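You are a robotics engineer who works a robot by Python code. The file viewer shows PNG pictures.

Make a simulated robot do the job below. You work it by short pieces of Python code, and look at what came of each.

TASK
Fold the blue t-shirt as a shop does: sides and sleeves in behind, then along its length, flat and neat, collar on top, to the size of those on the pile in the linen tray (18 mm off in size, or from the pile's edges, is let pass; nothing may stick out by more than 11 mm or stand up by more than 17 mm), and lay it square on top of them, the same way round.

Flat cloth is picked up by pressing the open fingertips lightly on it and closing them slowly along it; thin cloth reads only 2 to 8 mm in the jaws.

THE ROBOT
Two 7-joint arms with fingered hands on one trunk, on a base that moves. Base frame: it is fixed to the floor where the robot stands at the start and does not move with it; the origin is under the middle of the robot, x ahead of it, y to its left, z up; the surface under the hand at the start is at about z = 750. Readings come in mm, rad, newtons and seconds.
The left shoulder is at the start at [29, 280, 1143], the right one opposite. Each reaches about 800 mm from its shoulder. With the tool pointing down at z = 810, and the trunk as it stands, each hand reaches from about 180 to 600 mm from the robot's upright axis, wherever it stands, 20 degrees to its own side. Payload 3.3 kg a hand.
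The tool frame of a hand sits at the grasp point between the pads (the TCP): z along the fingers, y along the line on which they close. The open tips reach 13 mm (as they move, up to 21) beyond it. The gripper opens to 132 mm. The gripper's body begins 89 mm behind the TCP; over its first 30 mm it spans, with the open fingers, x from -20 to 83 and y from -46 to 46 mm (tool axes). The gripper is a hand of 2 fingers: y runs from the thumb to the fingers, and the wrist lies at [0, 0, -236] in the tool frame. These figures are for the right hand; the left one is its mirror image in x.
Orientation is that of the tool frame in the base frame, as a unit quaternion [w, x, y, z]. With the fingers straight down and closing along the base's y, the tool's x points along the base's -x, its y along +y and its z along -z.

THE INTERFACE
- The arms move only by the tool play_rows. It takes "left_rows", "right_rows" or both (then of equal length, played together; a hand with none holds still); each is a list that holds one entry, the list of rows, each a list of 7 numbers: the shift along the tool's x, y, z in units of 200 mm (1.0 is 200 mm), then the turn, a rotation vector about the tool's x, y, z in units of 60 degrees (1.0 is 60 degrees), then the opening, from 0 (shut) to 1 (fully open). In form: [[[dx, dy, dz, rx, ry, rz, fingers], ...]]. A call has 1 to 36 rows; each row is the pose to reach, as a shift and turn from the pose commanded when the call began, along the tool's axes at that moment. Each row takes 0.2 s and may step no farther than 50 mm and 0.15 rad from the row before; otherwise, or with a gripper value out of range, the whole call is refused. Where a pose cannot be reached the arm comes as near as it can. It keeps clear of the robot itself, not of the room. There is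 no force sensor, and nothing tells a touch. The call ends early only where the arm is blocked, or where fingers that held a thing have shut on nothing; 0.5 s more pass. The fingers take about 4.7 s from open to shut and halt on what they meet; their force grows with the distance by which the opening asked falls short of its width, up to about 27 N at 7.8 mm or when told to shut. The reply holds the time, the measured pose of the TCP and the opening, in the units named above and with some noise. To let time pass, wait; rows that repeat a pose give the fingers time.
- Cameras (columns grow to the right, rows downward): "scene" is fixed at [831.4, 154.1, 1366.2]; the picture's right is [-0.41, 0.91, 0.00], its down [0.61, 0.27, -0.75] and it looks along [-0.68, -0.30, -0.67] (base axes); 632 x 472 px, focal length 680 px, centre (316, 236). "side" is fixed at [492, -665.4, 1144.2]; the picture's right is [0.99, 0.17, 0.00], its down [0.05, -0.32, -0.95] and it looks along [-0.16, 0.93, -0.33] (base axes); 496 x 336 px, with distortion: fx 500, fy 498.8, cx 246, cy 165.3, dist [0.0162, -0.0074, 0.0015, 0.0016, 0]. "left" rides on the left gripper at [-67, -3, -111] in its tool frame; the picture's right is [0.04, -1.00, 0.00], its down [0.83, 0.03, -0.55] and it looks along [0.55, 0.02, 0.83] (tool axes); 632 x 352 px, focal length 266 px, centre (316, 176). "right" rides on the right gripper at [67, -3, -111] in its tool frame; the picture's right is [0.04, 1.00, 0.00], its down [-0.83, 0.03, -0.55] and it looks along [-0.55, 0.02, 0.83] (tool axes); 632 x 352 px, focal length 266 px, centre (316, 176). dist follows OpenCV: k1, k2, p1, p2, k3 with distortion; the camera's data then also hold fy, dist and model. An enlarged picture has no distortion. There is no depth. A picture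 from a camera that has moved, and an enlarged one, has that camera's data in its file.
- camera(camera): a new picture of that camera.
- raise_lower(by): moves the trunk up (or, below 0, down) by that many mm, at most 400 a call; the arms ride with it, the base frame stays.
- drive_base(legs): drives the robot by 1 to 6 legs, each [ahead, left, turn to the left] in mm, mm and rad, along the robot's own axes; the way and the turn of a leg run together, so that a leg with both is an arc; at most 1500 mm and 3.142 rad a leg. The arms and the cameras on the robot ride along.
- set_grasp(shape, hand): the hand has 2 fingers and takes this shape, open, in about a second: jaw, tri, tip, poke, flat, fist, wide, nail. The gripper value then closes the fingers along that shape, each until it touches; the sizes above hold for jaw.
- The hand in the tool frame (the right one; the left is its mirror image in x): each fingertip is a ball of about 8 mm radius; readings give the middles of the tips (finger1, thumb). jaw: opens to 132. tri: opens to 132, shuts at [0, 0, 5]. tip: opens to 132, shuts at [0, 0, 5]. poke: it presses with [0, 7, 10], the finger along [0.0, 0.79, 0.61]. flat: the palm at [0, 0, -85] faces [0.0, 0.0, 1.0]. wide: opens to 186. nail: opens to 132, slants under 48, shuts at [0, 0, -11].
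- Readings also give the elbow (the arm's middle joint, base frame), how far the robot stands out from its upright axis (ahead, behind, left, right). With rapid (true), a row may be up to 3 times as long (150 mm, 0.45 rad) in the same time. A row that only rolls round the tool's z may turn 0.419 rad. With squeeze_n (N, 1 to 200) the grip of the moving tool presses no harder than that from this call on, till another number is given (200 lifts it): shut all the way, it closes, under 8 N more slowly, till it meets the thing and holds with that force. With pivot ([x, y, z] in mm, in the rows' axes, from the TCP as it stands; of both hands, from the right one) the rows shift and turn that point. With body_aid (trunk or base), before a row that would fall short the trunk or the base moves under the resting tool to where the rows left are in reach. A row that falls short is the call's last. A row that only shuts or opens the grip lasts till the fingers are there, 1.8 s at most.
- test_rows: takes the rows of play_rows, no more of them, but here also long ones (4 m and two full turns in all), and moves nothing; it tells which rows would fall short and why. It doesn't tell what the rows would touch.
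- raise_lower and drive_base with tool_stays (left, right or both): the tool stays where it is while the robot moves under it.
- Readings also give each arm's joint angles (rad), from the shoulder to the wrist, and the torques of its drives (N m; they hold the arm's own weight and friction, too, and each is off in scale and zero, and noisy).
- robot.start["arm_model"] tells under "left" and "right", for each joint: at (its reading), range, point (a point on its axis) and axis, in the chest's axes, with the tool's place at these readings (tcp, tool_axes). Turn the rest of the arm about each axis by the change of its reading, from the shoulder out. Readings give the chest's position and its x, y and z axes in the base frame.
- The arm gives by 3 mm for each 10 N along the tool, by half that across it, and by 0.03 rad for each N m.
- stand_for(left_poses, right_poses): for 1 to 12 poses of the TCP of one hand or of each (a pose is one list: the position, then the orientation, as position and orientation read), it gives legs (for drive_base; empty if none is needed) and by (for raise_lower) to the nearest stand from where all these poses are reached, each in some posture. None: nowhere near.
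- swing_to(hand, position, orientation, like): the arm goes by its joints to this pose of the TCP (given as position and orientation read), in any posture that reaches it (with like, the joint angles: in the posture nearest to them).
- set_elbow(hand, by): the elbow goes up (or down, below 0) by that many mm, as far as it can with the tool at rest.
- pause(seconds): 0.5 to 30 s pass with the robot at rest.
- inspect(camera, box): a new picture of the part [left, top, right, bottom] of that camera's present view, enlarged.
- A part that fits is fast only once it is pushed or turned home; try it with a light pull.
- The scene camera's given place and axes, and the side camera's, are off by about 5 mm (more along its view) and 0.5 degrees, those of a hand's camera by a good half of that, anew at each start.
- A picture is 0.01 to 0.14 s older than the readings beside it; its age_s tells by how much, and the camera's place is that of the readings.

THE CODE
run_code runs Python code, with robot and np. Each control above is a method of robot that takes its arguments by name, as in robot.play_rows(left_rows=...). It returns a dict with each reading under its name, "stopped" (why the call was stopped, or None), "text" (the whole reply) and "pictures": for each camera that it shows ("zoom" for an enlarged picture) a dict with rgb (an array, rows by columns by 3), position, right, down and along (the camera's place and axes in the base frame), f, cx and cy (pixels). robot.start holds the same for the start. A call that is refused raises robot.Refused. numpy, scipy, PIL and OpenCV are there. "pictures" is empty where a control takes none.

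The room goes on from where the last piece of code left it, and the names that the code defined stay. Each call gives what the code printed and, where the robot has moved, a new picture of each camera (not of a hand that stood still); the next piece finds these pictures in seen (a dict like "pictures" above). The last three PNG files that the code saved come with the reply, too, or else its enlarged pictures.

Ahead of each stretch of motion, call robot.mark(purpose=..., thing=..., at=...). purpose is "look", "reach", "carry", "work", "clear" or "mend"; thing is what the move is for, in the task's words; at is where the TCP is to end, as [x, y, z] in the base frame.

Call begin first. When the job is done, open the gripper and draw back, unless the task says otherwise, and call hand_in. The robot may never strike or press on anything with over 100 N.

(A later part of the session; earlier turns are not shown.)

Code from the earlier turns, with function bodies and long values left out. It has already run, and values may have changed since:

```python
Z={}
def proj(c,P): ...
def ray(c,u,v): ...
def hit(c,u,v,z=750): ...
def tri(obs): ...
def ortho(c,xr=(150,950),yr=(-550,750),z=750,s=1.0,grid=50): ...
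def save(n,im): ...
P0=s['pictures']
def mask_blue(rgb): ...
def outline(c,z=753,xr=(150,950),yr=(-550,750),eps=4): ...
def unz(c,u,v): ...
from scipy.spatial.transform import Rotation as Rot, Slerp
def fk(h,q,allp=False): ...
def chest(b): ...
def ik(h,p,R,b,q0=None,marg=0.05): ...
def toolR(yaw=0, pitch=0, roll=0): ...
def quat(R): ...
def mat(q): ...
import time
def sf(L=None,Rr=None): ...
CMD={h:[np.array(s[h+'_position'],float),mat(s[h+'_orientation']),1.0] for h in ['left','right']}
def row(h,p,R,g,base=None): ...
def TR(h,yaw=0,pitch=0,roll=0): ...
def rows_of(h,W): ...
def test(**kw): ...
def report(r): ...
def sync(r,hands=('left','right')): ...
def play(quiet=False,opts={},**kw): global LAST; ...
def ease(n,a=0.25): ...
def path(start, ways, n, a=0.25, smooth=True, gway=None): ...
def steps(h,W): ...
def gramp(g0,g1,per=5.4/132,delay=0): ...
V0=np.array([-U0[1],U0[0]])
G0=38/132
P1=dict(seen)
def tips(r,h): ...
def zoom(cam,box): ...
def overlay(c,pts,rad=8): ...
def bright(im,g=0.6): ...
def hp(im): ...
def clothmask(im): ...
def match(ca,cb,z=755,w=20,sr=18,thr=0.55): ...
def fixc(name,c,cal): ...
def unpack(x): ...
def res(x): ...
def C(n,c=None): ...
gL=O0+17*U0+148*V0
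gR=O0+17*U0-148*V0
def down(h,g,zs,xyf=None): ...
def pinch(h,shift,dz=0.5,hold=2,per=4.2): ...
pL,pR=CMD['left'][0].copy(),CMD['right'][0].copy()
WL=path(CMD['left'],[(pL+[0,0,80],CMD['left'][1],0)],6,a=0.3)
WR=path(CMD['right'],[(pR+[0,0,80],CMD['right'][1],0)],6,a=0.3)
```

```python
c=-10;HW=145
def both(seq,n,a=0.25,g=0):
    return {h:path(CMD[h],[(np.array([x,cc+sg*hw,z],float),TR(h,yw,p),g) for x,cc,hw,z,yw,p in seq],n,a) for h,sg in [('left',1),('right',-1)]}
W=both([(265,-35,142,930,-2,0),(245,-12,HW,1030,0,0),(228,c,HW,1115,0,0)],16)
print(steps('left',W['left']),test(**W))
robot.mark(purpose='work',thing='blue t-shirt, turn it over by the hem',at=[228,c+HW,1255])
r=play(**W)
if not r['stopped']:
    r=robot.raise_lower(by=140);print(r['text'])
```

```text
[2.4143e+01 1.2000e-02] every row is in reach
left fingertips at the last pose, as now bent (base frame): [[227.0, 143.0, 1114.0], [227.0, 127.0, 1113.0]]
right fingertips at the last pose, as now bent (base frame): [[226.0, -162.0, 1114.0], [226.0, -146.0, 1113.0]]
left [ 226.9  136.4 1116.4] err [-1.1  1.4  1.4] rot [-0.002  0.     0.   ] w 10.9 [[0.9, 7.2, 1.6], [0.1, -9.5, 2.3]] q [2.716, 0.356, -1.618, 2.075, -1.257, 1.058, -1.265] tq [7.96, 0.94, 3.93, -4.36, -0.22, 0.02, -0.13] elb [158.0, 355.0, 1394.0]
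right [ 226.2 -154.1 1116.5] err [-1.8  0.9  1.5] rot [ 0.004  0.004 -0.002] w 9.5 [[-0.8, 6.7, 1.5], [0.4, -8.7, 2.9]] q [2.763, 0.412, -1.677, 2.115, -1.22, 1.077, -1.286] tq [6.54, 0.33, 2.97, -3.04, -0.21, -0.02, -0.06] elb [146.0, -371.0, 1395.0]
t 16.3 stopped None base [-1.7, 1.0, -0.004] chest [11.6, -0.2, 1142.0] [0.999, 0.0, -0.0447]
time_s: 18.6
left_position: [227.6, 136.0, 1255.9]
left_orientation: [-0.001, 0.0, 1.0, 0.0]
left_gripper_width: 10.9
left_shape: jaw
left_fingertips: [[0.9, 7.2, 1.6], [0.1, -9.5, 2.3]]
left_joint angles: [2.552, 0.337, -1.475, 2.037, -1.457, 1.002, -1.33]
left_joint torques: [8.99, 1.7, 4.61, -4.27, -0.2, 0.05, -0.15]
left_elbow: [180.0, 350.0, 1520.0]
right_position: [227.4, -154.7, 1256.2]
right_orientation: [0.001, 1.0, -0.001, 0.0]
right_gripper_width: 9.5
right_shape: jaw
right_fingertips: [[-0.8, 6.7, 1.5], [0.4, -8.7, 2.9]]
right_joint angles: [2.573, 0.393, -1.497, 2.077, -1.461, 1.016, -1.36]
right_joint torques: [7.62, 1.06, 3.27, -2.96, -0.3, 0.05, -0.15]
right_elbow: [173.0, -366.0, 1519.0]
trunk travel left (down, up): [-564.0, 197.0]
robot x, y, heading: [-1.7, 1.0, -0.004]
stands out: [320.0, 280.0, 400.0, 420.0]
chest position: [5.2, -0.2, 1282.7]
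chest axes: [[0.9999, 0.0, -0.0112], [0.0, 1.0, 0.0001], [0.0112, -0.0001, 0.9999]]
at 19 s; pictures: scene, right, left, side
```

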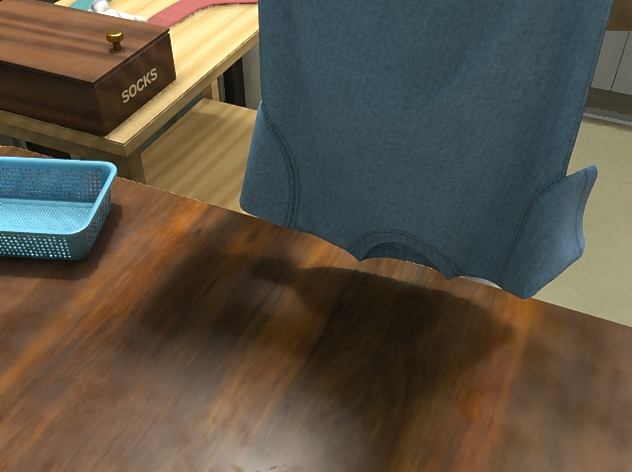

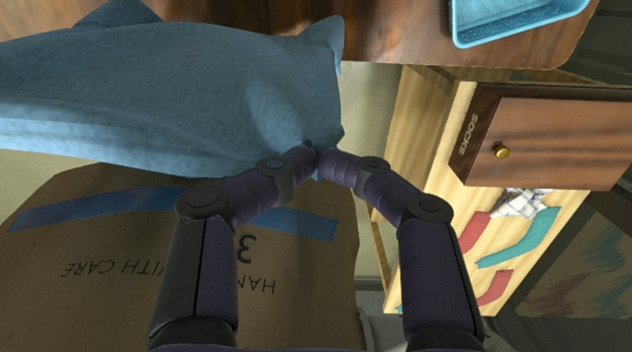

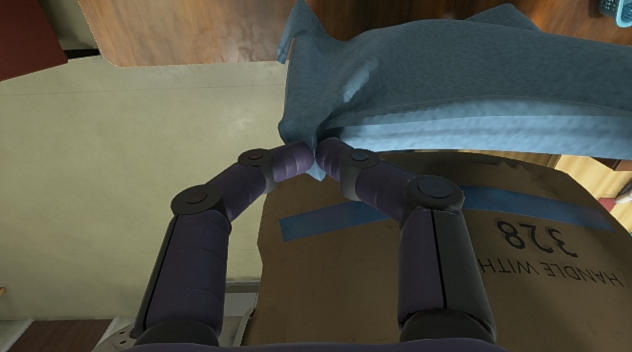

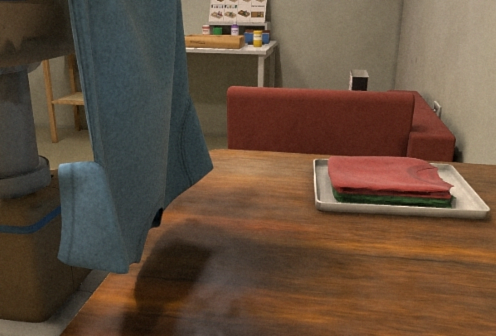

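```python
sync(r);LAST=r
cs,cd=C('scene'),C('side')
print('L outer',tri([(cs,583,256),(cd,213,167)]))
print('L top',tri([(cs,597,167),(cd,191,96)]))
print('L shoulder',tri([(cs,527,298),(cd,163,208)]))
print('R shoulder',tri([(cs,290,228),(cd,127,273)]))
print('R outer',tri([(cs,241,208),(cd,59,258)]))
print('R top',tri([(cs,261,101),(cd,60,166)]))
a=zoom('scene',[220,80,632,330]);b=zoom('side',[30,70,250,290]);d=zoom('left',[230,0,480,200])
save('a.png',bright(a['rgb']));save('b.png',bright(b['rgb']));save('c.png',bright(d['rgb']))
```

```text
L outer (array([268.0248809 , 195.92534863, 864.92747062]), [np.float64(30.9), np.float64(30.9)])
L top (array([245.52575124, 185.57179117, 983.41518704]), [np.float64(10.1), np.float64(10.1)])
L shoulder (array([199.30637101, 158.72486595, 763.39796067]), [np.float64(2.3), np.float64(2.3)])
R shoulder (array([ 251.72318171, -138.75472709,  809.83625735]), [np.float64(1.5), np.float64(1.5)])
R outer (array([ 226.96927863, -208.94055003,  841.6868667 ]), [np.float64(31.7), np.float64(31.7)])
R top (array([ 210.95955857, -189.97091955,  964.50615595]), [np.float64(4.3), np.float64(4.3)])
at 22 s; pictures: a.png, b.png, c.png
```

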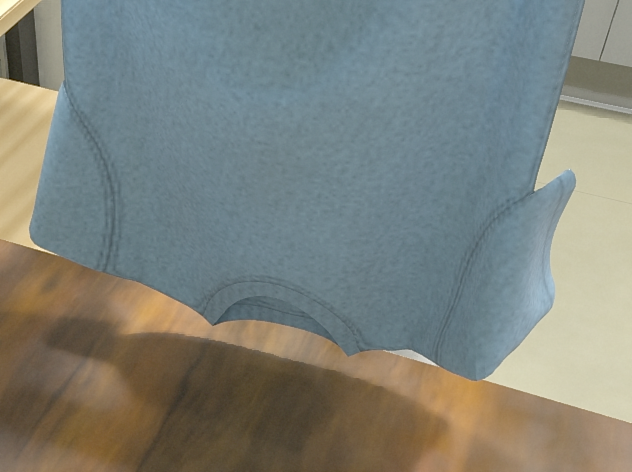

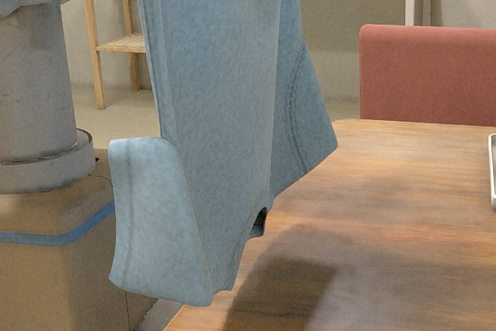

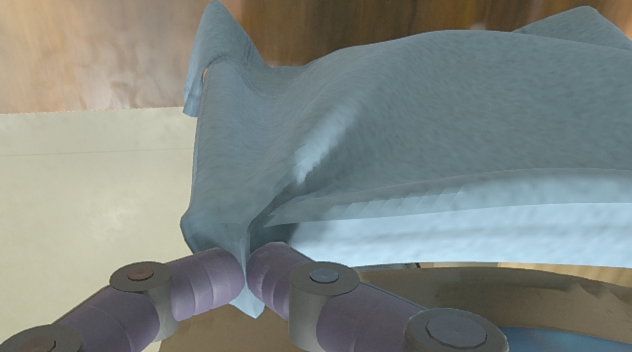

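```python
print('L crease',tri([(cs,527,298),(cd,213,167)]))
print('R crease',tri([(cs,241,208),(cd,127,273)]))
A=C('scene',a);B=C('side',b)
print('collar R',tri([(A,215,324),(B,231,291)]))
print('collar L',tri([(A,350,356),(B,261,236)]))
for dz in [140,0,-100]:
    print(dz,[(x,z,p,int(ik('left',[x,135,z],TR('left',0,p),(bx,0,0,dz),r['left_joint angles'])[1])) for x,z,p,bx in [(300,1190,0,0),(400,1100,0,0),(450,1050,0,0),(500,1000,5,0),(550,950,20,0),(600,900,30,0),(650,850,40,0),(720,800,50,0),(720,800,35,60),(720,800,25,60)]])
```

```text
L crease (array([295.60770281, 158.31352721, 853.24184986]), [np.float64(0.1), np.float64(0.1)])
R crease (array([ 276.74750616, -192.25973161,  843.94987137]), [np.float64(0.9), np.float64(0.9)])
collar R (array([234.31744363, -48.73500258, 769.9092866 ]), [np.float64(1.2), np.float64(1.2)])
collar L (array([227.33125306,  64.92957289, 773.57137984]), [np.float64(0.1), np.float64(0.1)])
140 [(300, 1190, 0, 0), (400, 1100, 0, 0), (450, 1050, 0, 0), (500, 1000, 5, 0), (550, 950, 20, 0), (600, 900, 30, 0), (650, 850, 40, 0), (720, 800, 50, 59), (720, 800, 35, 29), (720, 800, 25, 48)]
0 [(300, 1190, 0, 2), (400, 1100, 0, 0), (450, 1050, 0, 0), (500, 1000, 5, 0), (550, 950, 20, 0), (600, 900, 30, 0), (650, 850, 40, 0), (720, 800, 50, 4), (720, 800, 35, 0), (720, 800, 25, 12)]
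-100 [(300, 1190, 0, 75), (400, 1100, 0, 18), (450, 1050, 0, 16), (500, 1000, 5, 8), (550, 950, 20, 0), (600, 900, 30, 0), (650, 850, 40, 0), (720, 800, 50, 0), (720, 800, 35, 0), (720, 800, 25, 6)]
at 22 s; pictures: none, as the robot has not moved
```

```python
print(tri([(C('left',P1['left']),343,281),(C('scene',P0['scene']),490,242),(C('side',P0['side']),90,234)]))
print(tri([(C('right',P1['right']),226,269),(C('scene',P0['scene']),372,214)]))
print('edge',[np.round(hit(C('left',P1['left']),u,v,750)) for u,v in [(10,254),(600,204)]],[np.round(hit(C('right',P1['right']),u,v,750)) for u,v in [(10,215),(600,200)]])
def chest(b):
    Rz=Rot.from_euler('z',b[2]).as_matrix();tl=0.046-b[3]*0.00025
    return Rz@np.array([15-b[3]*0.055,-1.6,0])+np.array([b[0],b[1],1142.5+b[3]]),Rz@Rot.from_euler('y',tl).as_matrix()
QN={'left':np.array([1.78,0.1,-2.09,1.7,-1.0,0,-1.3]),'right':np.array([1.8,0.1,-2.2,1.7,-1.0,-0.1,-1.25])}
def ikerr(h,p,R,b):
    q,e=ik(h,p,R,b,QN[h]);return int(e)
c=0
# left-side fold, base turned right: left hand far (hem), right hand near (sleeve)
t=time.time()
for dz in [0,-80]:
  for th in [-30,-45]:
    for by in [100,175,250]:
        b=(50,by,np.radians(th),dz)
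        o=[]
        for yw in [-90,90]:
            o.append([ikerr('left',[x,y,z],TR('left',yw,0),b) for x,y,z in [(690,165,765),(700,90,840),(700,20,775)]])
        for yw in [60,-120]:
            o.append([ikerr('right',[x,y,z],TR('right',yw,0),b) for x,y,z in [(375,255,765),(375,100,915),(375,-55,775)]])
        print(dz,th,by,o)
print(time.time()-t)
```

```text
(array([ 83.7921044 ,  87.76623182, 735.11614306]), [np.float64(2.8), np.float64(2.9), np.float64(0.8)])
(array([ 85.20584624, -84.93929724, 730.18238246]), [np.float64(2.6), np.float64(2.6)])
edge [array([187., 398., 750.]), array([ 182., -137.,  750.])] [array([187.,  78., 750.]), array([ 186., -426.,  750.])]
0 -30 100 [[70, 63, 62], [0, 11, 33], [150, 62, 9], [137, 62, 0]]
0 -30 175 [[60, 60, 71], [9, 31, 58], [108, 27, 0], [104, 27, 0]]
0 -30 250 [[58, 68, 93], [30, 56, 88], [71, 0, 20], [67, 0, 0]]
0 -45 100 [[64, 54, 43], [0, 0, 0], [195, 103, 65], [157, 103, 44]]
0 -45 175 [[48, 44, 41], [0, 0, 16], [155, 71, 53], [128, 70, 24]]
0 -45 250 [[38, 42, 53], [0, 16, 44], [120, 47, 50], [105, 42, 15]]
-80 -30 100 [[68, 65, 58], [0, 13, 27], [148, 57, 0], [148, 57, 0]]
-80 -30 175 [[56, 61, 65], [4, 32, 51], [106, 25, 0], [106, 25, 0]]
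-80 -30 250 [[53, 68, 84], [24, 55, 79], [67, 0, 9], [67, 0, 0]]
-80 -45 100 [[63, 57, 44], [0, 0, 0], [190, 96, 52], [184, 96, 42]]
-80 -45 175 [[48, 48, 41], [0, 0, 12], [149, 65, 39], [146, 65, 21]]
-80 -45 250 [[38, 47, 50], [0, 18, 38], [111, 42, 33], [108, 41, 10]]
6.083401203155518
at 22 s; pictures: none, as the robot has not moved
```

```python
c=-10
W1=both([(205,c,HW,1246,0,0)],4,a=0.4)
keep={h:list(CMD[h]) for h in CMD}
for h in CMD: CMD[h]=list(W1[h][-1])
W2=both([(214,c,HW,1227,0,0),(262,c,HW,1203,0,0),(330,c,HW,1158,0,0),(400,c,HW,1098,0,0),(470,c,HW,1025,0,4)],18,a=0.2)
for h in CMD: CMD[h]=keep[h]
W={h:W1[h]+W2[h] for h in W1}
print(steps('left',W['left']),test(**W))
robot.mark(purpose='work',thing='blue t-shirt, lay it face down',at=[470,c+HW,1025])
if 'every row' in test(**W): r=play(**W)
```

```text
[2.5377e+01 1.7000e-02] every row is in reach
left fingertips at the last pose, as now bent (base frame): [[470.0, 142.0, 1024.0], [470.0, 126.0, 1023.0]]
right fingertips at the last pose, as now bent (base frame): [[469.0, -161.0, 1023.0], [469.0, -145.0, 1022.0]]
left [ 469.6  134.6 1025.7] err [-0.4 -0.4  0.7] rot [-0.002 -0.002 -0.   ] w 10.9 [[0.9, 7.2, 1.6], [0.1, -9.5, 2.3]] q [2.021, 0.056, -2.21, 1.36, -1.031, 0.482, -1.824] tq [15.94, 1.42, 4.99, -2.97, -0.14, 0.03, -0.13] elb [293.0, 274.0, 1393.0]
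right [ 469.5 -153.2 1025.6] err [-0.5  1.8  0.6] rot [ 0.002 -0.     0.004] w 9.5 [[-0.8, 6.7, 1.5], [0.4, -8.7, 2.9]] q [2.025, 0.112, -2.208, 1.396, -1.04, 0.461, -1.854] tq [14.69, 1.9, 3.81, -1.51, -0.11, -0.18, -0.11] elb [292.9, -290.0, 1393.0]
t 27.1 stopped None base [-1.7, 1.0, -0.004] chest [7.7, -0.1, 1282.3] [0.9999, 0.0, -0.0132]
at 27 s; pictures: scene, right, left, side
```

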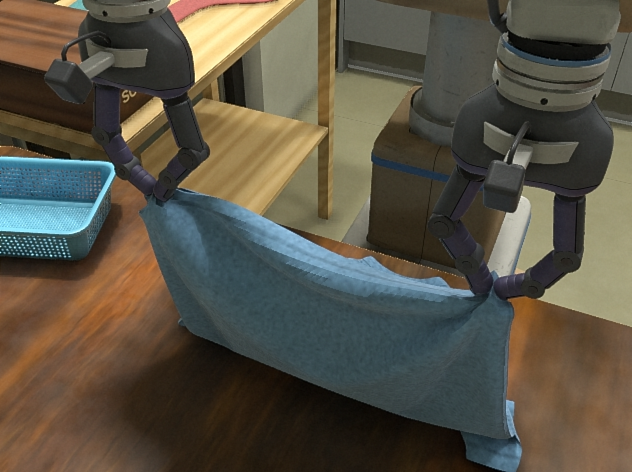

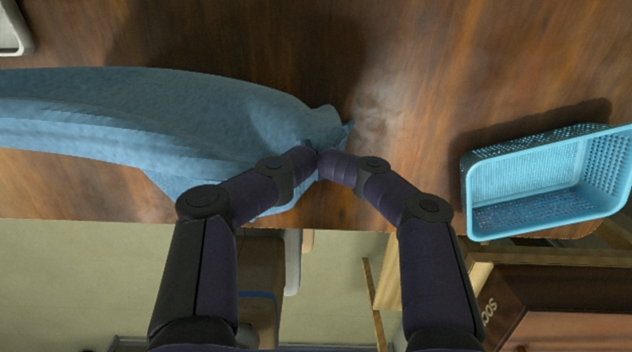

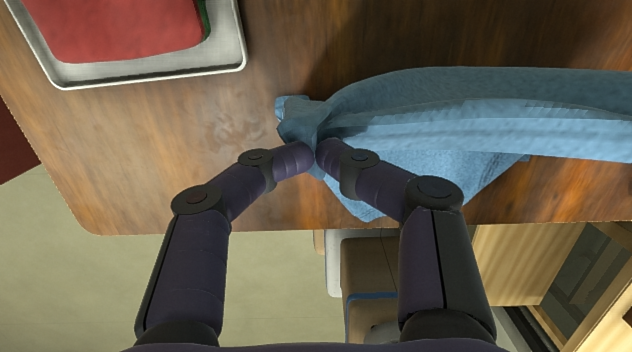

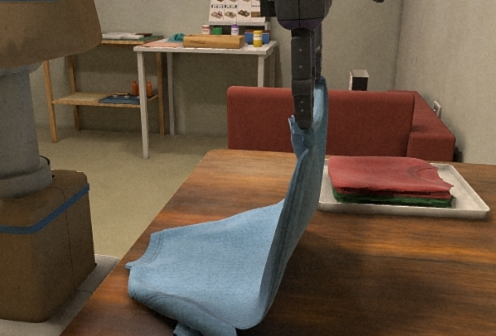

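```python
P2=dict(seen);R2=r
a=zoom('side',[110,190,310,336]);b=zoom('left',[250,70,550,240]);d=zoom('scene',[430,370,560,472]);e=zoom('right',[120,80,400,236])
Z['l_pile']=zoom('left',[10,0,260,140])
save('a.png',bright(a['rgb'],.8));save('b.png',np.vstack([bright(b['rgb'],.8),bright(e['rgb'],.8)]));save('c.png',bright(d['rgb'],.8))
```

```text
at 28 s; pictures: a.png, b.png, c.png
```

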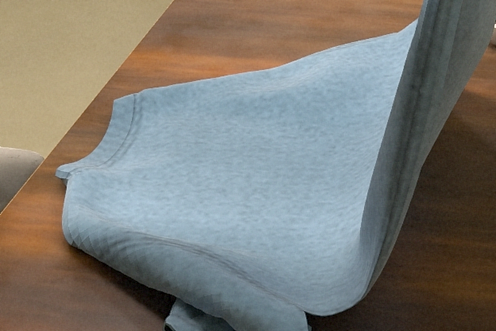

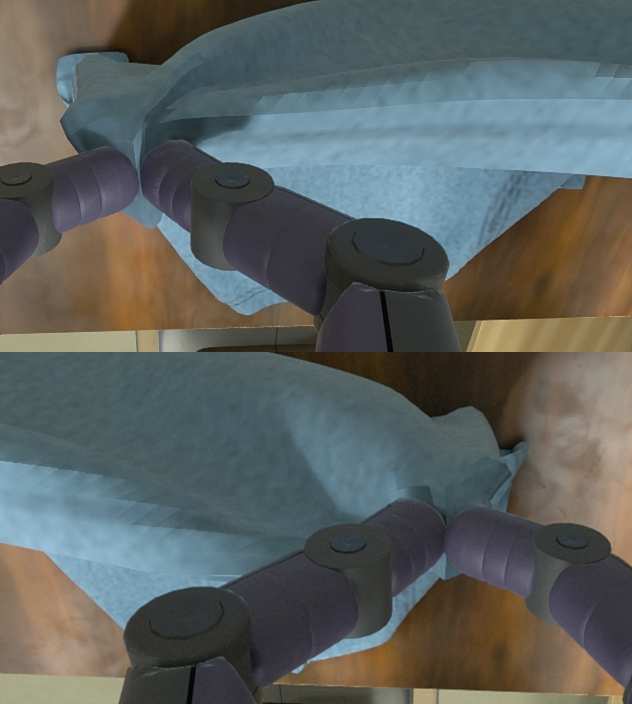

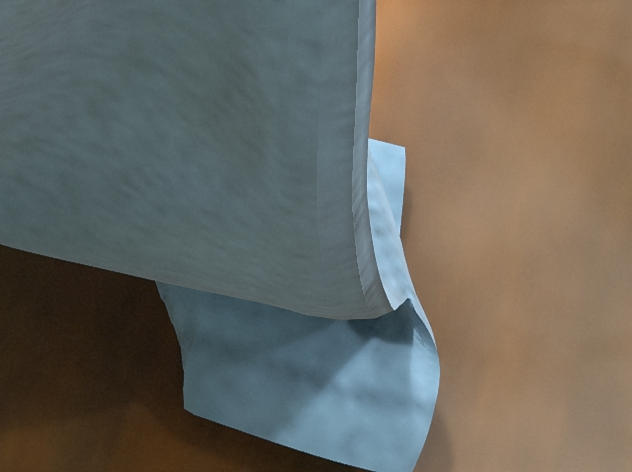

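```python
cd=C('side');print([np.round(hit(cd,u,v,755)) for u,v in [(128,266),(151,233)]],np.round(hit(C('left'),368,221,755)))
robot.mark(purpose='work',thing='blue t-shirt, lay it face down',at=[700,c+HW,790])
r=robot.drive_base(legs=[[50,0,0]]);sync(r);report(r)
r=robot.raise_lower(by=-140,tool_stays='both');report(r);sync(r);LAST=r
```

```text
[array([208., -36., 755.]), array([204.,  75., 755.])] [207.  47. 755.]
left [ 517.8  134.4 1026. ] err [0. 0. 0.] rot [0. 0. 0.] w 10.9 [[0.9, 7.2, 1.6], [0.1, -9.5, 2.3]] q [2.021, 0.056, -2.21, 1.36, -1.031, 0.482, -1.824] tq [16.52, 1.58, 4.82, -3.29, -0.14, -0.06, -0.23] elb [342.0, 274.0, 1393.0]
right [ 517.3 -153.8 1025.3] err [0. 0. 0.] rot [0. 0. 0.] w 9.5 [[-0.8, 6.7, 1.5], [0.4, -8.7, 2.9]] q [2.025, 0.113, -2.208, 1.401, -1.04, 0.459, -1.852] tq [14.85, 1.59, 3.93, -2.04, -0.16, -0.07, -0.14] elb [341.0, -291.0, 1393.0]
t 29.8 stopped None base [50.4, 0.9, -0.0] chest [55.9, -0.2, 1282.3] [0.9999, 0.0, -0.013]
left [ 518.   134.4 1026.7] err [0.2 0.  0.7] rot [-0.     0.002 -0.   ] w 10.9 [[0.9, 7.2, 1.6], [0.1, -9.5, 2.3]] q [2.351, -0.003, -2.213, 1.229, -1.204, 0.831, -1.974] tq [14.58, 2.5, 3.77, -3.71, -0.08, -0.16, -0.12] elb [304.0, 256.0, 1326.0]
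right [ 517.7 -153.7 1026. ] err [0.4 0.1 0.7] rot [ 0.002  0.    -0.002] w 9.5 [[-0.8, 6.7, 1.5], [0.4, -8.7, 2.9]] q [2.353, 0.056, -2.21, 1.272, -1.215, 0.805, -1.998] tq [13.23, 1.94, 3.06, -3.03, -0.09, -0.17, -0.06] elb [304.0, -274.0, 1327.0]
t 32.7 stopped None base [50.3, 0.9, -0.0] chest [62.3, -0.2, 1142.4] [0.9989, 0.0, -0.0465]
at 33 s; pictures: scene, right, left, side
```

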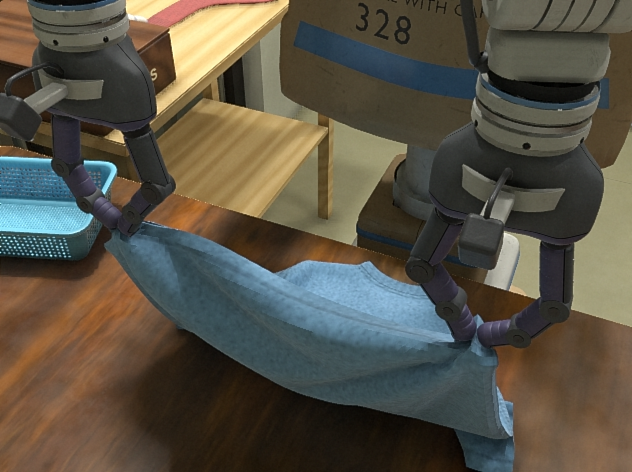

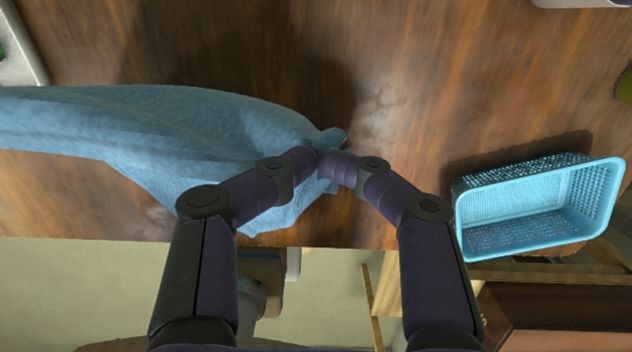

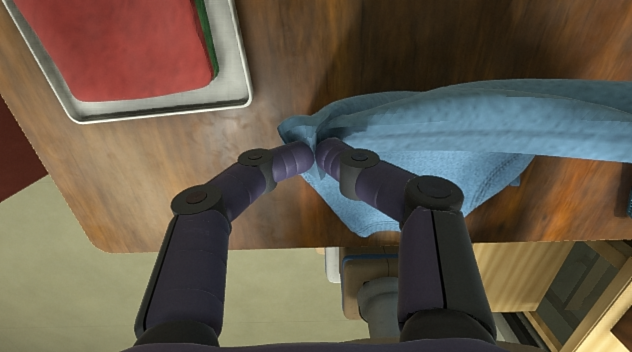

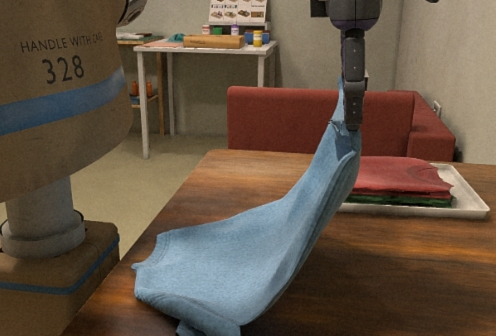

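```python
P3=dict(seen);Z['l_pile2']=zoom('left',[10,0,260,140])
W=both([(580,c,HW,950,0,12),(637,c,HW,873,0,22),(676,c,HW,812,0,28)],14,a=0.25)
print(steps('left',W['left']),test(**W))
if 'every row' in test(**W): r=play(**W)
```

```text
[25.432  0.046] every row is in reach
left fingertips at the last pose, as now bent (base frame): [[678.0, 142.0, 810.0], [678.0, 126.0, 809.0]]
right fingertips at the last pose, as now bent (base frame): [[677.0, -162.0, 809.0], [678.0, -146.0, 809.0]]
left [676.8 134.1 810.9] err [ 0.8 -0.9 -1.1] rot [ 0.    -0.004 -0.002] w 10.9 [[0.9, 7.2, 1.6], [0.1, -9.5, 2.3]] q [1.691, -0.066, -2.246, 0.817, -0.824, 0.082, -2.08] tq [19.04, 0.2, 3.99, -2.58, 0.21, -0.39, -0.07] elb [367.0, 239.0, 1149.0]
right [ 676.4 -155.6  810.9] err [ 0.4 -0.6 -1.1] rot [-0.004 -0.004 -0.001] w 9.5 [[-0.8, 6.7, 1.5], [0.4, -8.7, 2.9]] q [1.698, 0.009, -2.21, 0.885, -0.829, 0.037, -2.115] tq [17.27, 0.46, 3.35, -1.3, 0.19, -0.43, -0.07] elb [369.0, -260.0, 1152.0]
t 36.3 stopped None base [50.3, 0.9, -0.0] chest [63.3, -0.1, 1143.2] [0.9989, 0.0, -0.0471]
at 36 s; pictures: scene, right, left, side, 191_zoom.png
```

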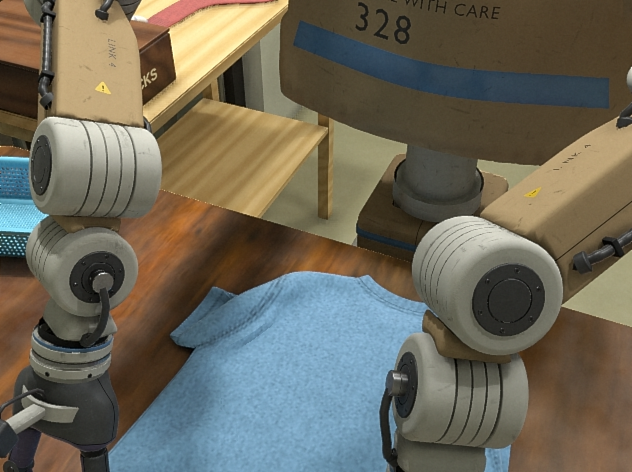

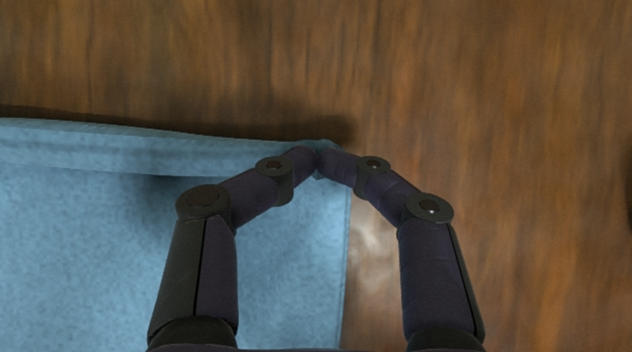

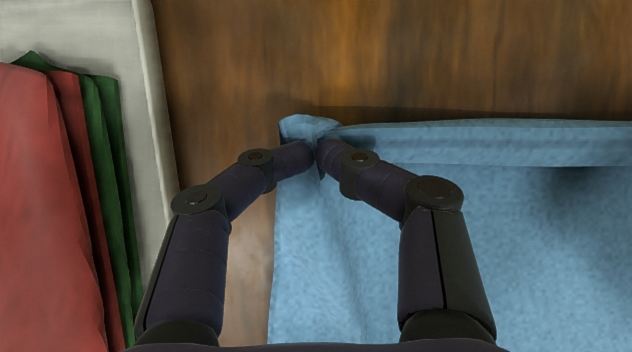

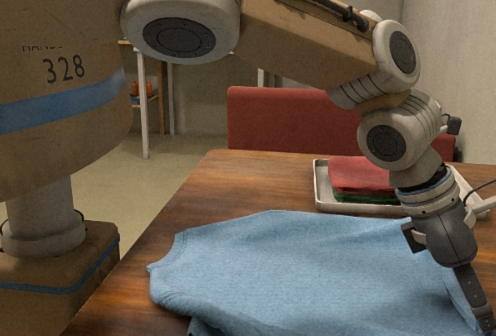

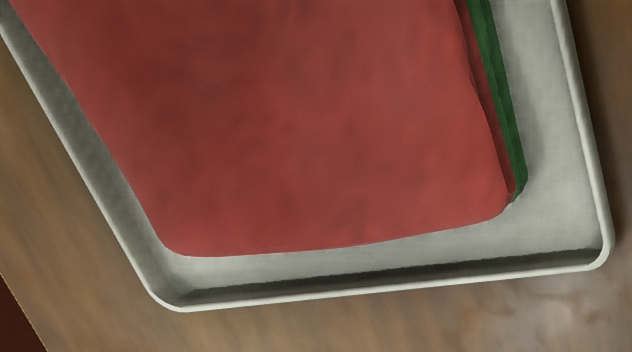

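```python
P4=dict(seen);R4=r
cd=C('side');print([np.round(hit(cd,u,v,755)) for u,v in [(147,267),(175,233)]],np.round(hit(C('scene'),370,275,755)))
a=zoom('side',[396,250,496,336]);b=zoom('left',[250,90,450,202]);d=zoom('right',[180,90,380,202])
save('a.png',bright(a['rgb'],.8));save('b.png',np.vstack([bright(b['rgb'],.8),bright(d['rgb'],.8)]))
# hem's free edge in the middle, seen by both hand cameras
cl,cr=C('left'),C('right')
for (ul,vl),(ur,vr) in [((600,165),(20,163)),((600,121),(20,118))]:
    print([np.round(hit(cl,ul,vl,z)) for z in (760,780,800)],[np.round(hit(cr,ur,vr,z)) for z in (760,780,800)])
```

```text
[array([237., -34., 755.]), array([245.,  83., 755.])] [235. -34. 755.]
[array([664., -58., 760.]), array([666., -38., 780.]), array([668., -18., 800.])] [array([667.,  49., 760.]), array([669.,  28., 780.]), array([671.,   6., 800.])]
[array([694., -57., 760.]), array([692., -37., 780.]), array([691., -16., 800.])] [array([698.,  47., 760.]), array([697.,  26., 780.]), array([695.,   5., 800.])]
at 37 s; pictures: a.png, b.png
```

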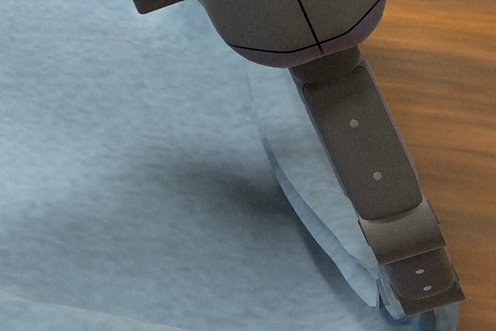

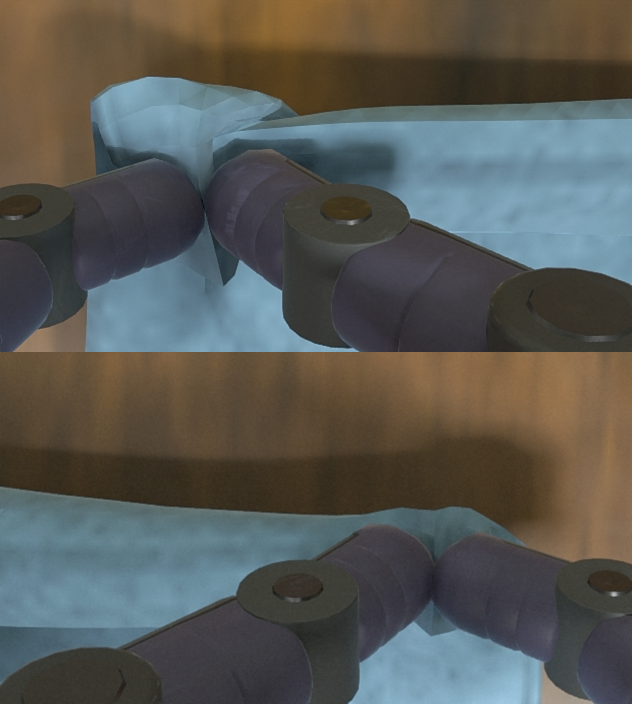

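```python
W={}
for h,sg in [('left',1),('right',-1)]:
    p,R,_=CMD[h]
    w=[(p+[1.5*i,2*sg*i,1*i],R,i*5.4/132) for i in range(1,5)]
    w+=path(w[-1],[(p+[-10,sg*12,60],R,G0),(np.array([520,c+sg*190,960.]),TR(h,0,10),G0)],14,a=0.3,gway=gramp(w[-1][2],G0))
    W[h]=w
print(steps('left',W['left']),test(**W))
robot.mark(purpose='clear',thing='blue t-shirt',at=[520,c+190,960])
if 'every row' in test(**W): r=play(**W)
```

```text
[26.231  0.043] every row is in reach
left fingertips at the last pose, as now bent (base frame): [[521.0, 187.0, 957.0], [521.0, 171.0, 956.0]]
right fingertips at the last pose, as now bent (base frame): [[520.0, -207.0, 957.0], [521.0, -191.0, 956.0]]
left [520.1 180.8 959.8] err [ 0.1  0.8 -0.2] rot [ 0.002 -0.002 -0.002] w 36.7 [[0.7, 25.7, 5.0], [-0.2, -27.0, 4.6]] q [2.173, 0.283, -2.004, 1.562, -1.253, 0.365, -1.885] tq [15.3, 0.71, 5.94, -2.44, -0.11, -0.06, -0.18] elb [327.0, 337.0, 1284.0]
right [ 519.5 -200.2  959. ] err [-0.5 -0.2 -1. ] rot [-0.    -0.002  0.004] w 37.4 [[0.0, 27.6, 4.8], [0.1, -28.1, 5.1]] q [2.194, 0.333, -2.04, 1.597, -1.229, 0.368, -1.906] tq [13.32, -0.08, 4.56, -1.81, -0.16, -0.07, -0.14] elb [322.0, -352.0, 1287.0]
t 40.9 stopped None base [50.3, 0.9, -0.0] chest [62.5, -0.2, 1142.2] [0.9989, 0.0, -0.0467]
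at 41 s; pictures: scene, right, left, side
```

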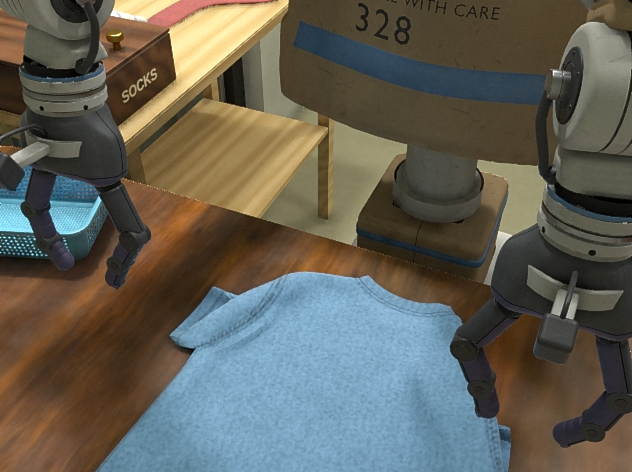

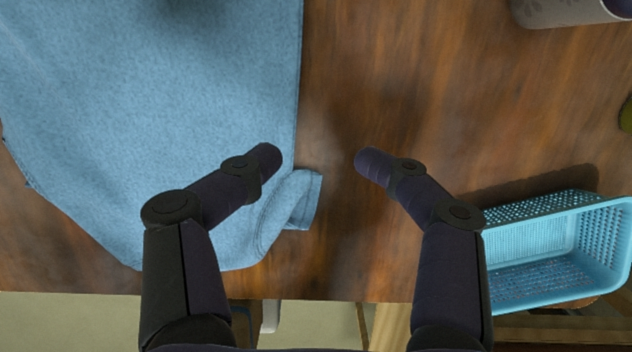

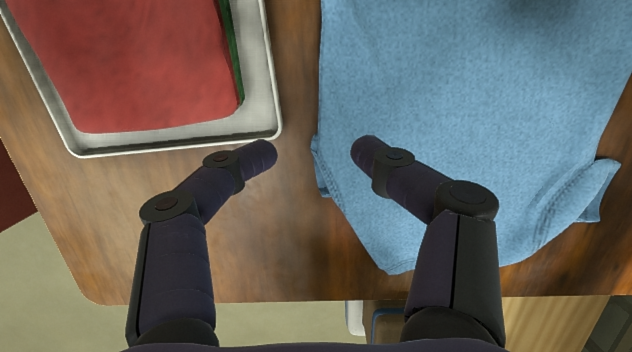

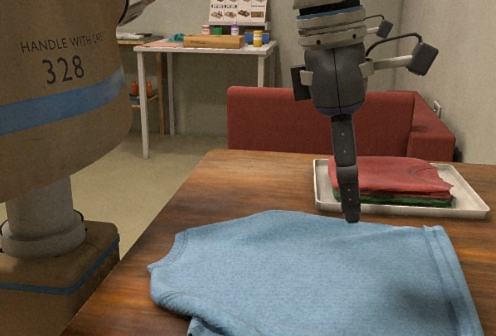

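```python
P5=dict(seen);R5=r
kw=dict(xr=(180,780),yr=(-300,300),z=757,s=1.1)
save('a.png',np.hstack([ortho(C('left'),**kw),ortho(C('right'),**kw)]))
save('b.png',np.hstack([ortho(C('scene'),**kw),ortho(C('side'),**kw)]))
a=zoom('side',[376,210,496,336]);b=zoom('side',[130,200,330,336])
save('c.png',np.hstack([a['rgb'][:331],b['rgb'][:331]]))
```

```text
at 41 s; pictures: a.png, b.png, c.png
```

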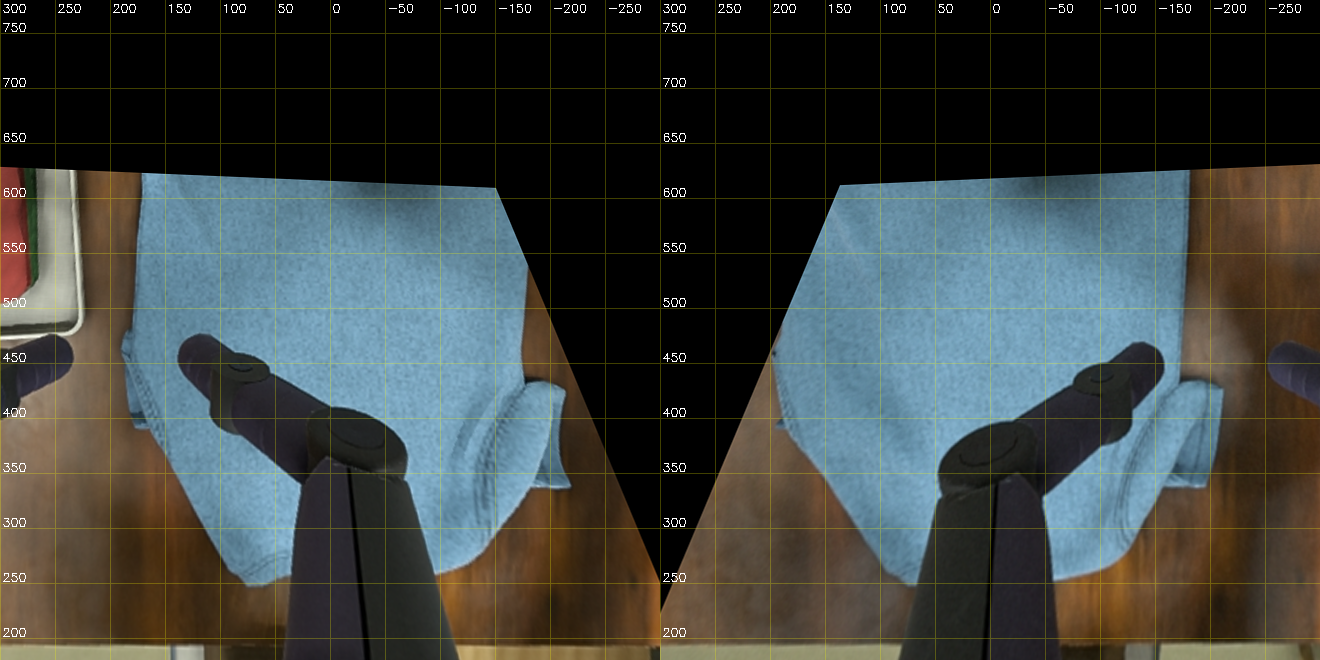

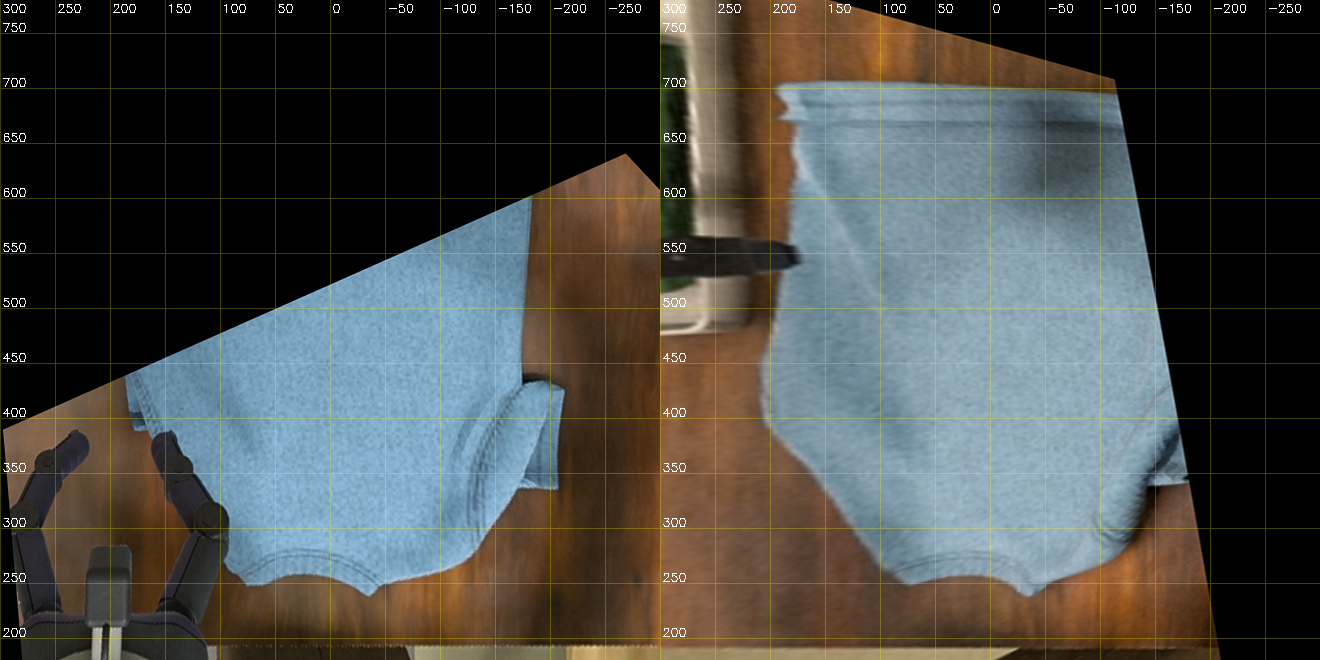

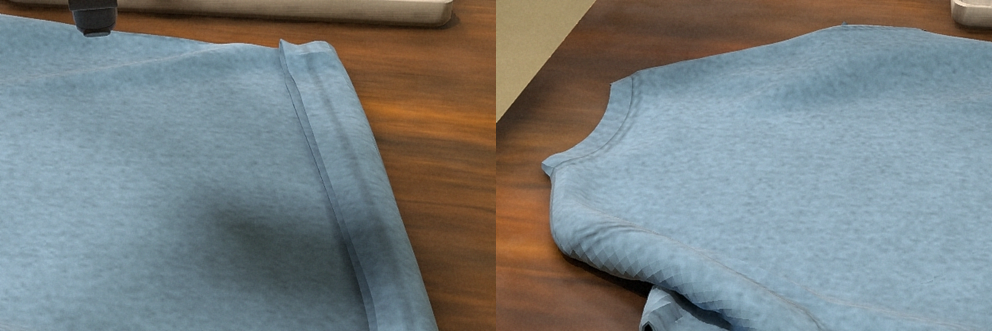

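```python
a=zoom('left',[270,115,400,215]);b=zoom('right',[220,150,360,250]);d=zoom('scene',[450,385,555,472]);e=zoom('scene',[150,255,300,370]);f=zoom('left',[520,140,632,250])
save('a.png',np.vstack([bright(a['rgb'],.8),bright(b['rgb'],.8),bright(f['rgb'],.8)]));save('b.png',np.vstack([bright(d['rgb'],.8),bright(e['rgb'],.8)]))
Z5=dict(a=C('left',a),b=C('right',b),d=C('scene',d),e=C('scene',e),f=C('left',f))
```

```text
at 41 s; pictures: a.png, b.png
```

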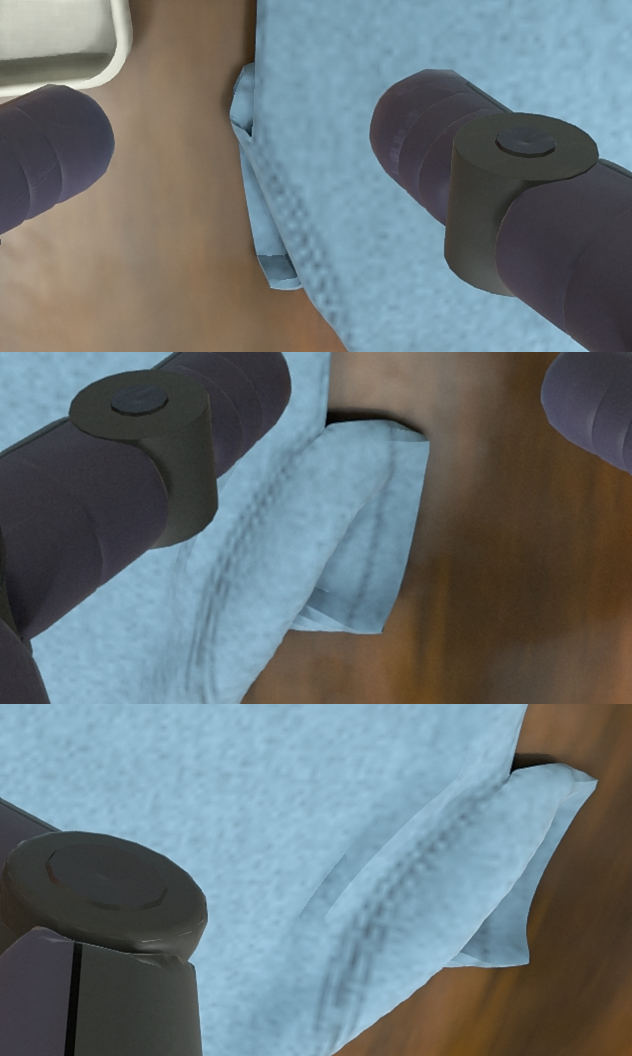

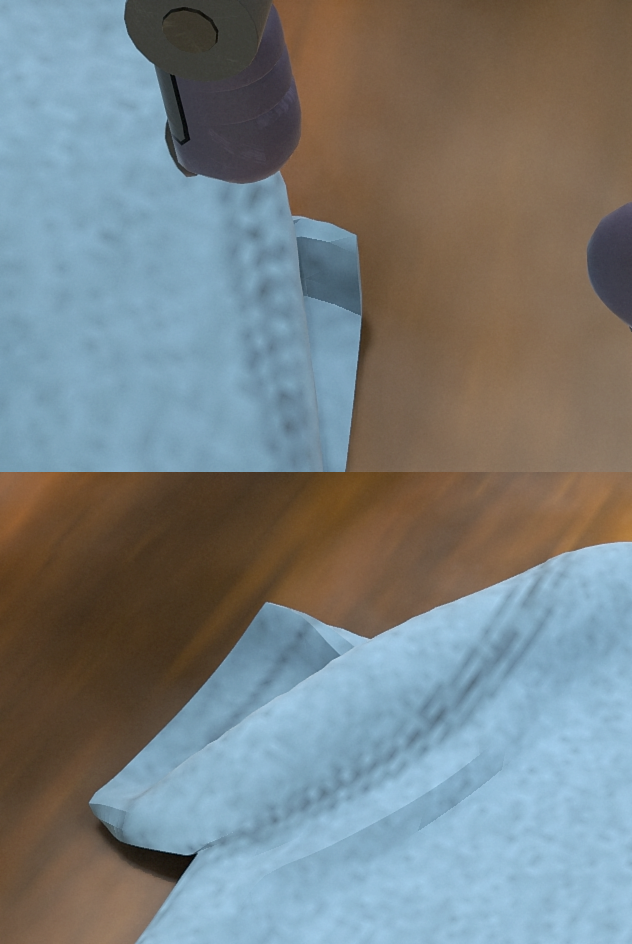

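```python
GS=93/132
W={}
for h,y,x in [('left',106,664),('right',-118,658)]:
    W[h]=path(CMD[h],[(np.array([615,y+(12 if h=='left' else -12),850.]),TR(h,0,32),GS),(np.array([x,y,788.]),TR(h,0,42),GS)],14,a=0.3,gway=gramp(G0,GS))
T={h:W[h]+[(W[h][-1][0]+[d,0,dz],W[h][-1][1],GS) for d,dz in [(4,-21),(55,-21),(78,-10)]] for h in W}
print(steps('left',W['left']),test(**T))
robot.mark(purpose='mend',thing='blue t-shirt, turned-back hem',at=[664,106,788])
if 'every row' in test(**T): r=play(**W)
```

```text
[24.471  0.059] left hand would fall short: row 17 (row 17: the arm would meet the robot's body; short by 22.0 mm and 0.0 rad; the last pose is in reach with the trunk moved by -150.0 mm; with body_aid the robot looks for a place from which the rows are in reach)
right hand would fall short: row 17 (row 17: joint 3 at its end (1 is at the shoulder); short by 5.0 mm and 0.0 rad; another posture of the arm reaches the last pose; with body_aid the robot looks for a place from which the rows are in reach)
left fingertips at the last pose, as now bent (base frame): [[746.0, 132.0, 774.0], [746.0, 79.0, 774.0]]
right fingertips at the last pose, as now bent (base frame): [[740.0, -146.0, 773.0], [739.0, -92.0, 773.0]]
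at 41 s; pictures: scene, side
```

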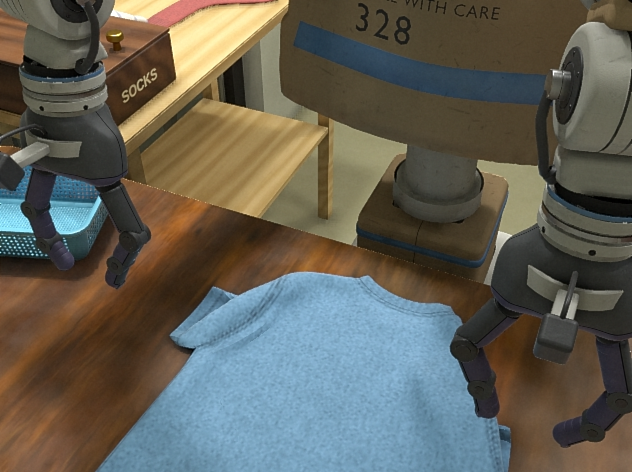

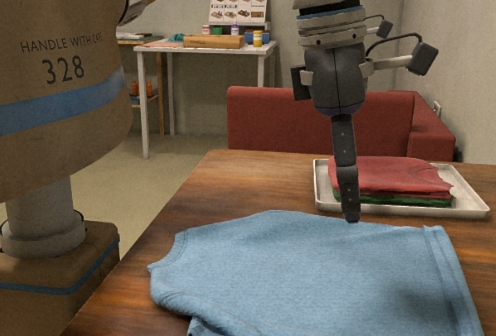

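```python
def ballpose(h,b,R,g):  # pose that puts the middle of the tips at b
    return (np.array(b,float)-5*R[:,2],R,g)
for p0,p1 in [(45,50),(45,55),(50,55),(50,60)]:
    T={}
    for h,y,x in [('left',108,668),('right',-118,662)]:
        T[h]=path(CMD[h],[(np.array([615,y+(12 if h=='left' else -12),850.]),TR(h,0,35),GS),ballpose(h,[x,y,783],TR(h,0,p0),GS)],14,a=0.3,gway=gramp(G0,GS))
        T[h]+=[ballpose(h,[x+d,y,z],TR(h,0,p0+(p1-p0)*d/76),GS) for d,z in [(3,763.5),(30,763.5),(55,763.5),(68,767),(76,776)]]
    print(p0,p1,test(**T))
```

```text
45 50 every row is in reach
left fingertips at the last pose, as now bent (base frame): [[745.0, 134.0, 775.0], [745.0, 81.0, 775.0]]
right fingertips at the last pose, as now bent (base frame): [[738.0, -145.0, 775.0], [738.0, -91.0, 775.0]]
45 55 every row is in reach
left fingertips at the last pose, as now bent (base frame): [[745.0, 134.0, 775.0], [745.0, 81.0, 775.0]]
right fingertips at the last pose, as now bent (base frame): [[738.0, -145.0, 775.0], [738.0, -91.0, 775.0]]
50 55 every row is in reach
left fingertips at the last pose, as now bent (base frame): [[745.0, 134.0, 775.0], [745.0, 81.0, 775.0]]
right fingertips at the last pose, as now bent (base frame): [[738.0, -145.0, 775.0], [738.0, -91.0, 775.0]]
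50 60 every row is in reach
left fingertips at the last pose, as now bent (base frame): [[745.0, 134.0, 775.0], [745.0, 81.0, 775.0]]
right fingertips at the last pose, as now bent (base frame): [[738.0, -145.0, 775.0], [738.0, -91.0, 775.0]]
at 41 s; pictures: scene, side
```

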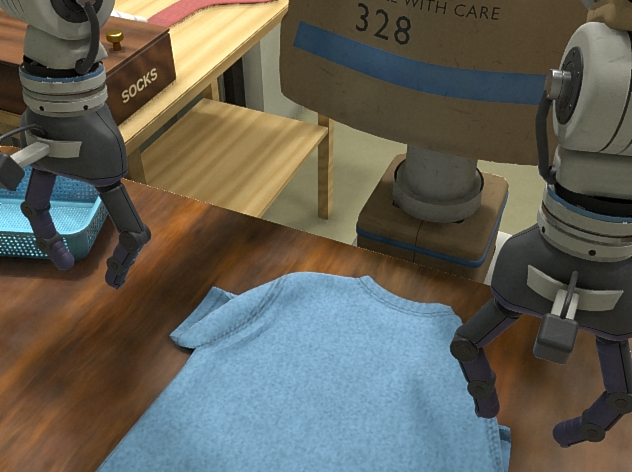

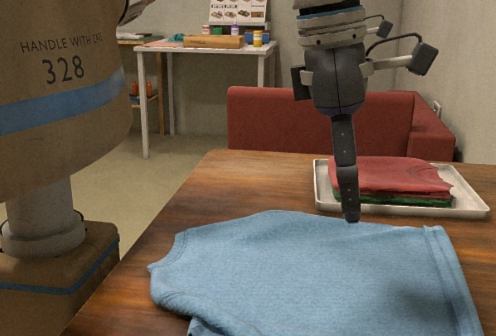

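```python
W={}
for h,y,x in [('left',108,668),('right',-118,662)]:
    W[h]=path(CMD[h],[(np.array([615,y+(12 if h=='left' else -12),850.]),TR(h,0,35),GS),ballpose(h,[x,y,783],TR(h,0,45),GS)],14,a=0.3,gway=gramp(G0,GS))
robot.mark(purpose='mend',thing='blue t-shirt, turned-back hem',at=[664,108,787])
r=play(**W)
for h in W: print(np.round(tips(r,h),1))
```

```text
left [664.8 107.9 786.1] err [ 0.3 -0.1 -0.4] rot [0.001 0.001 0.003] w 91.1 [[-0.2, 53.6, 5.8], [-0.2, -54.3, 5.0]] q [1.59, 0.021, -2.152, 1.164, -0.724, -0.538, -1.988] tq [17.0, -0.68, 4.97, -1.16, 0.3, -0.48, -0.03] elb [369.0, 262.0, 1119.0]
right [ 658.6 -118.7  785.8] err [ 0.1 -0.7 -0.7] rot [0.    0.001 0.   ] w 92.1 [[-0.4, 54.1, 6.1], [-0.3, -54.7, 5.2]] q [1.604, 0.061, -2.164, 1.236, -0.716, -0.564, -1.97] tq [15.16, 0.8, 4.1, -0.21, 0.33, -0.62, -0.1] elb [369.0, -275.0, 1123.0]
t 44.1 stopped None base [50.3, 0.9, -0.0] chest [63.1, -0.1, 1141.7] [0.9989, 0.0, -0.0475]
[[668.9 161.5 782.2]
 [668.6  53.6 782.6]]
[[ 662.6 -172.8  781.2]
 [ 662.1  -64.   781.9]]
at 44 s; pictures: scene, right, left, side
```

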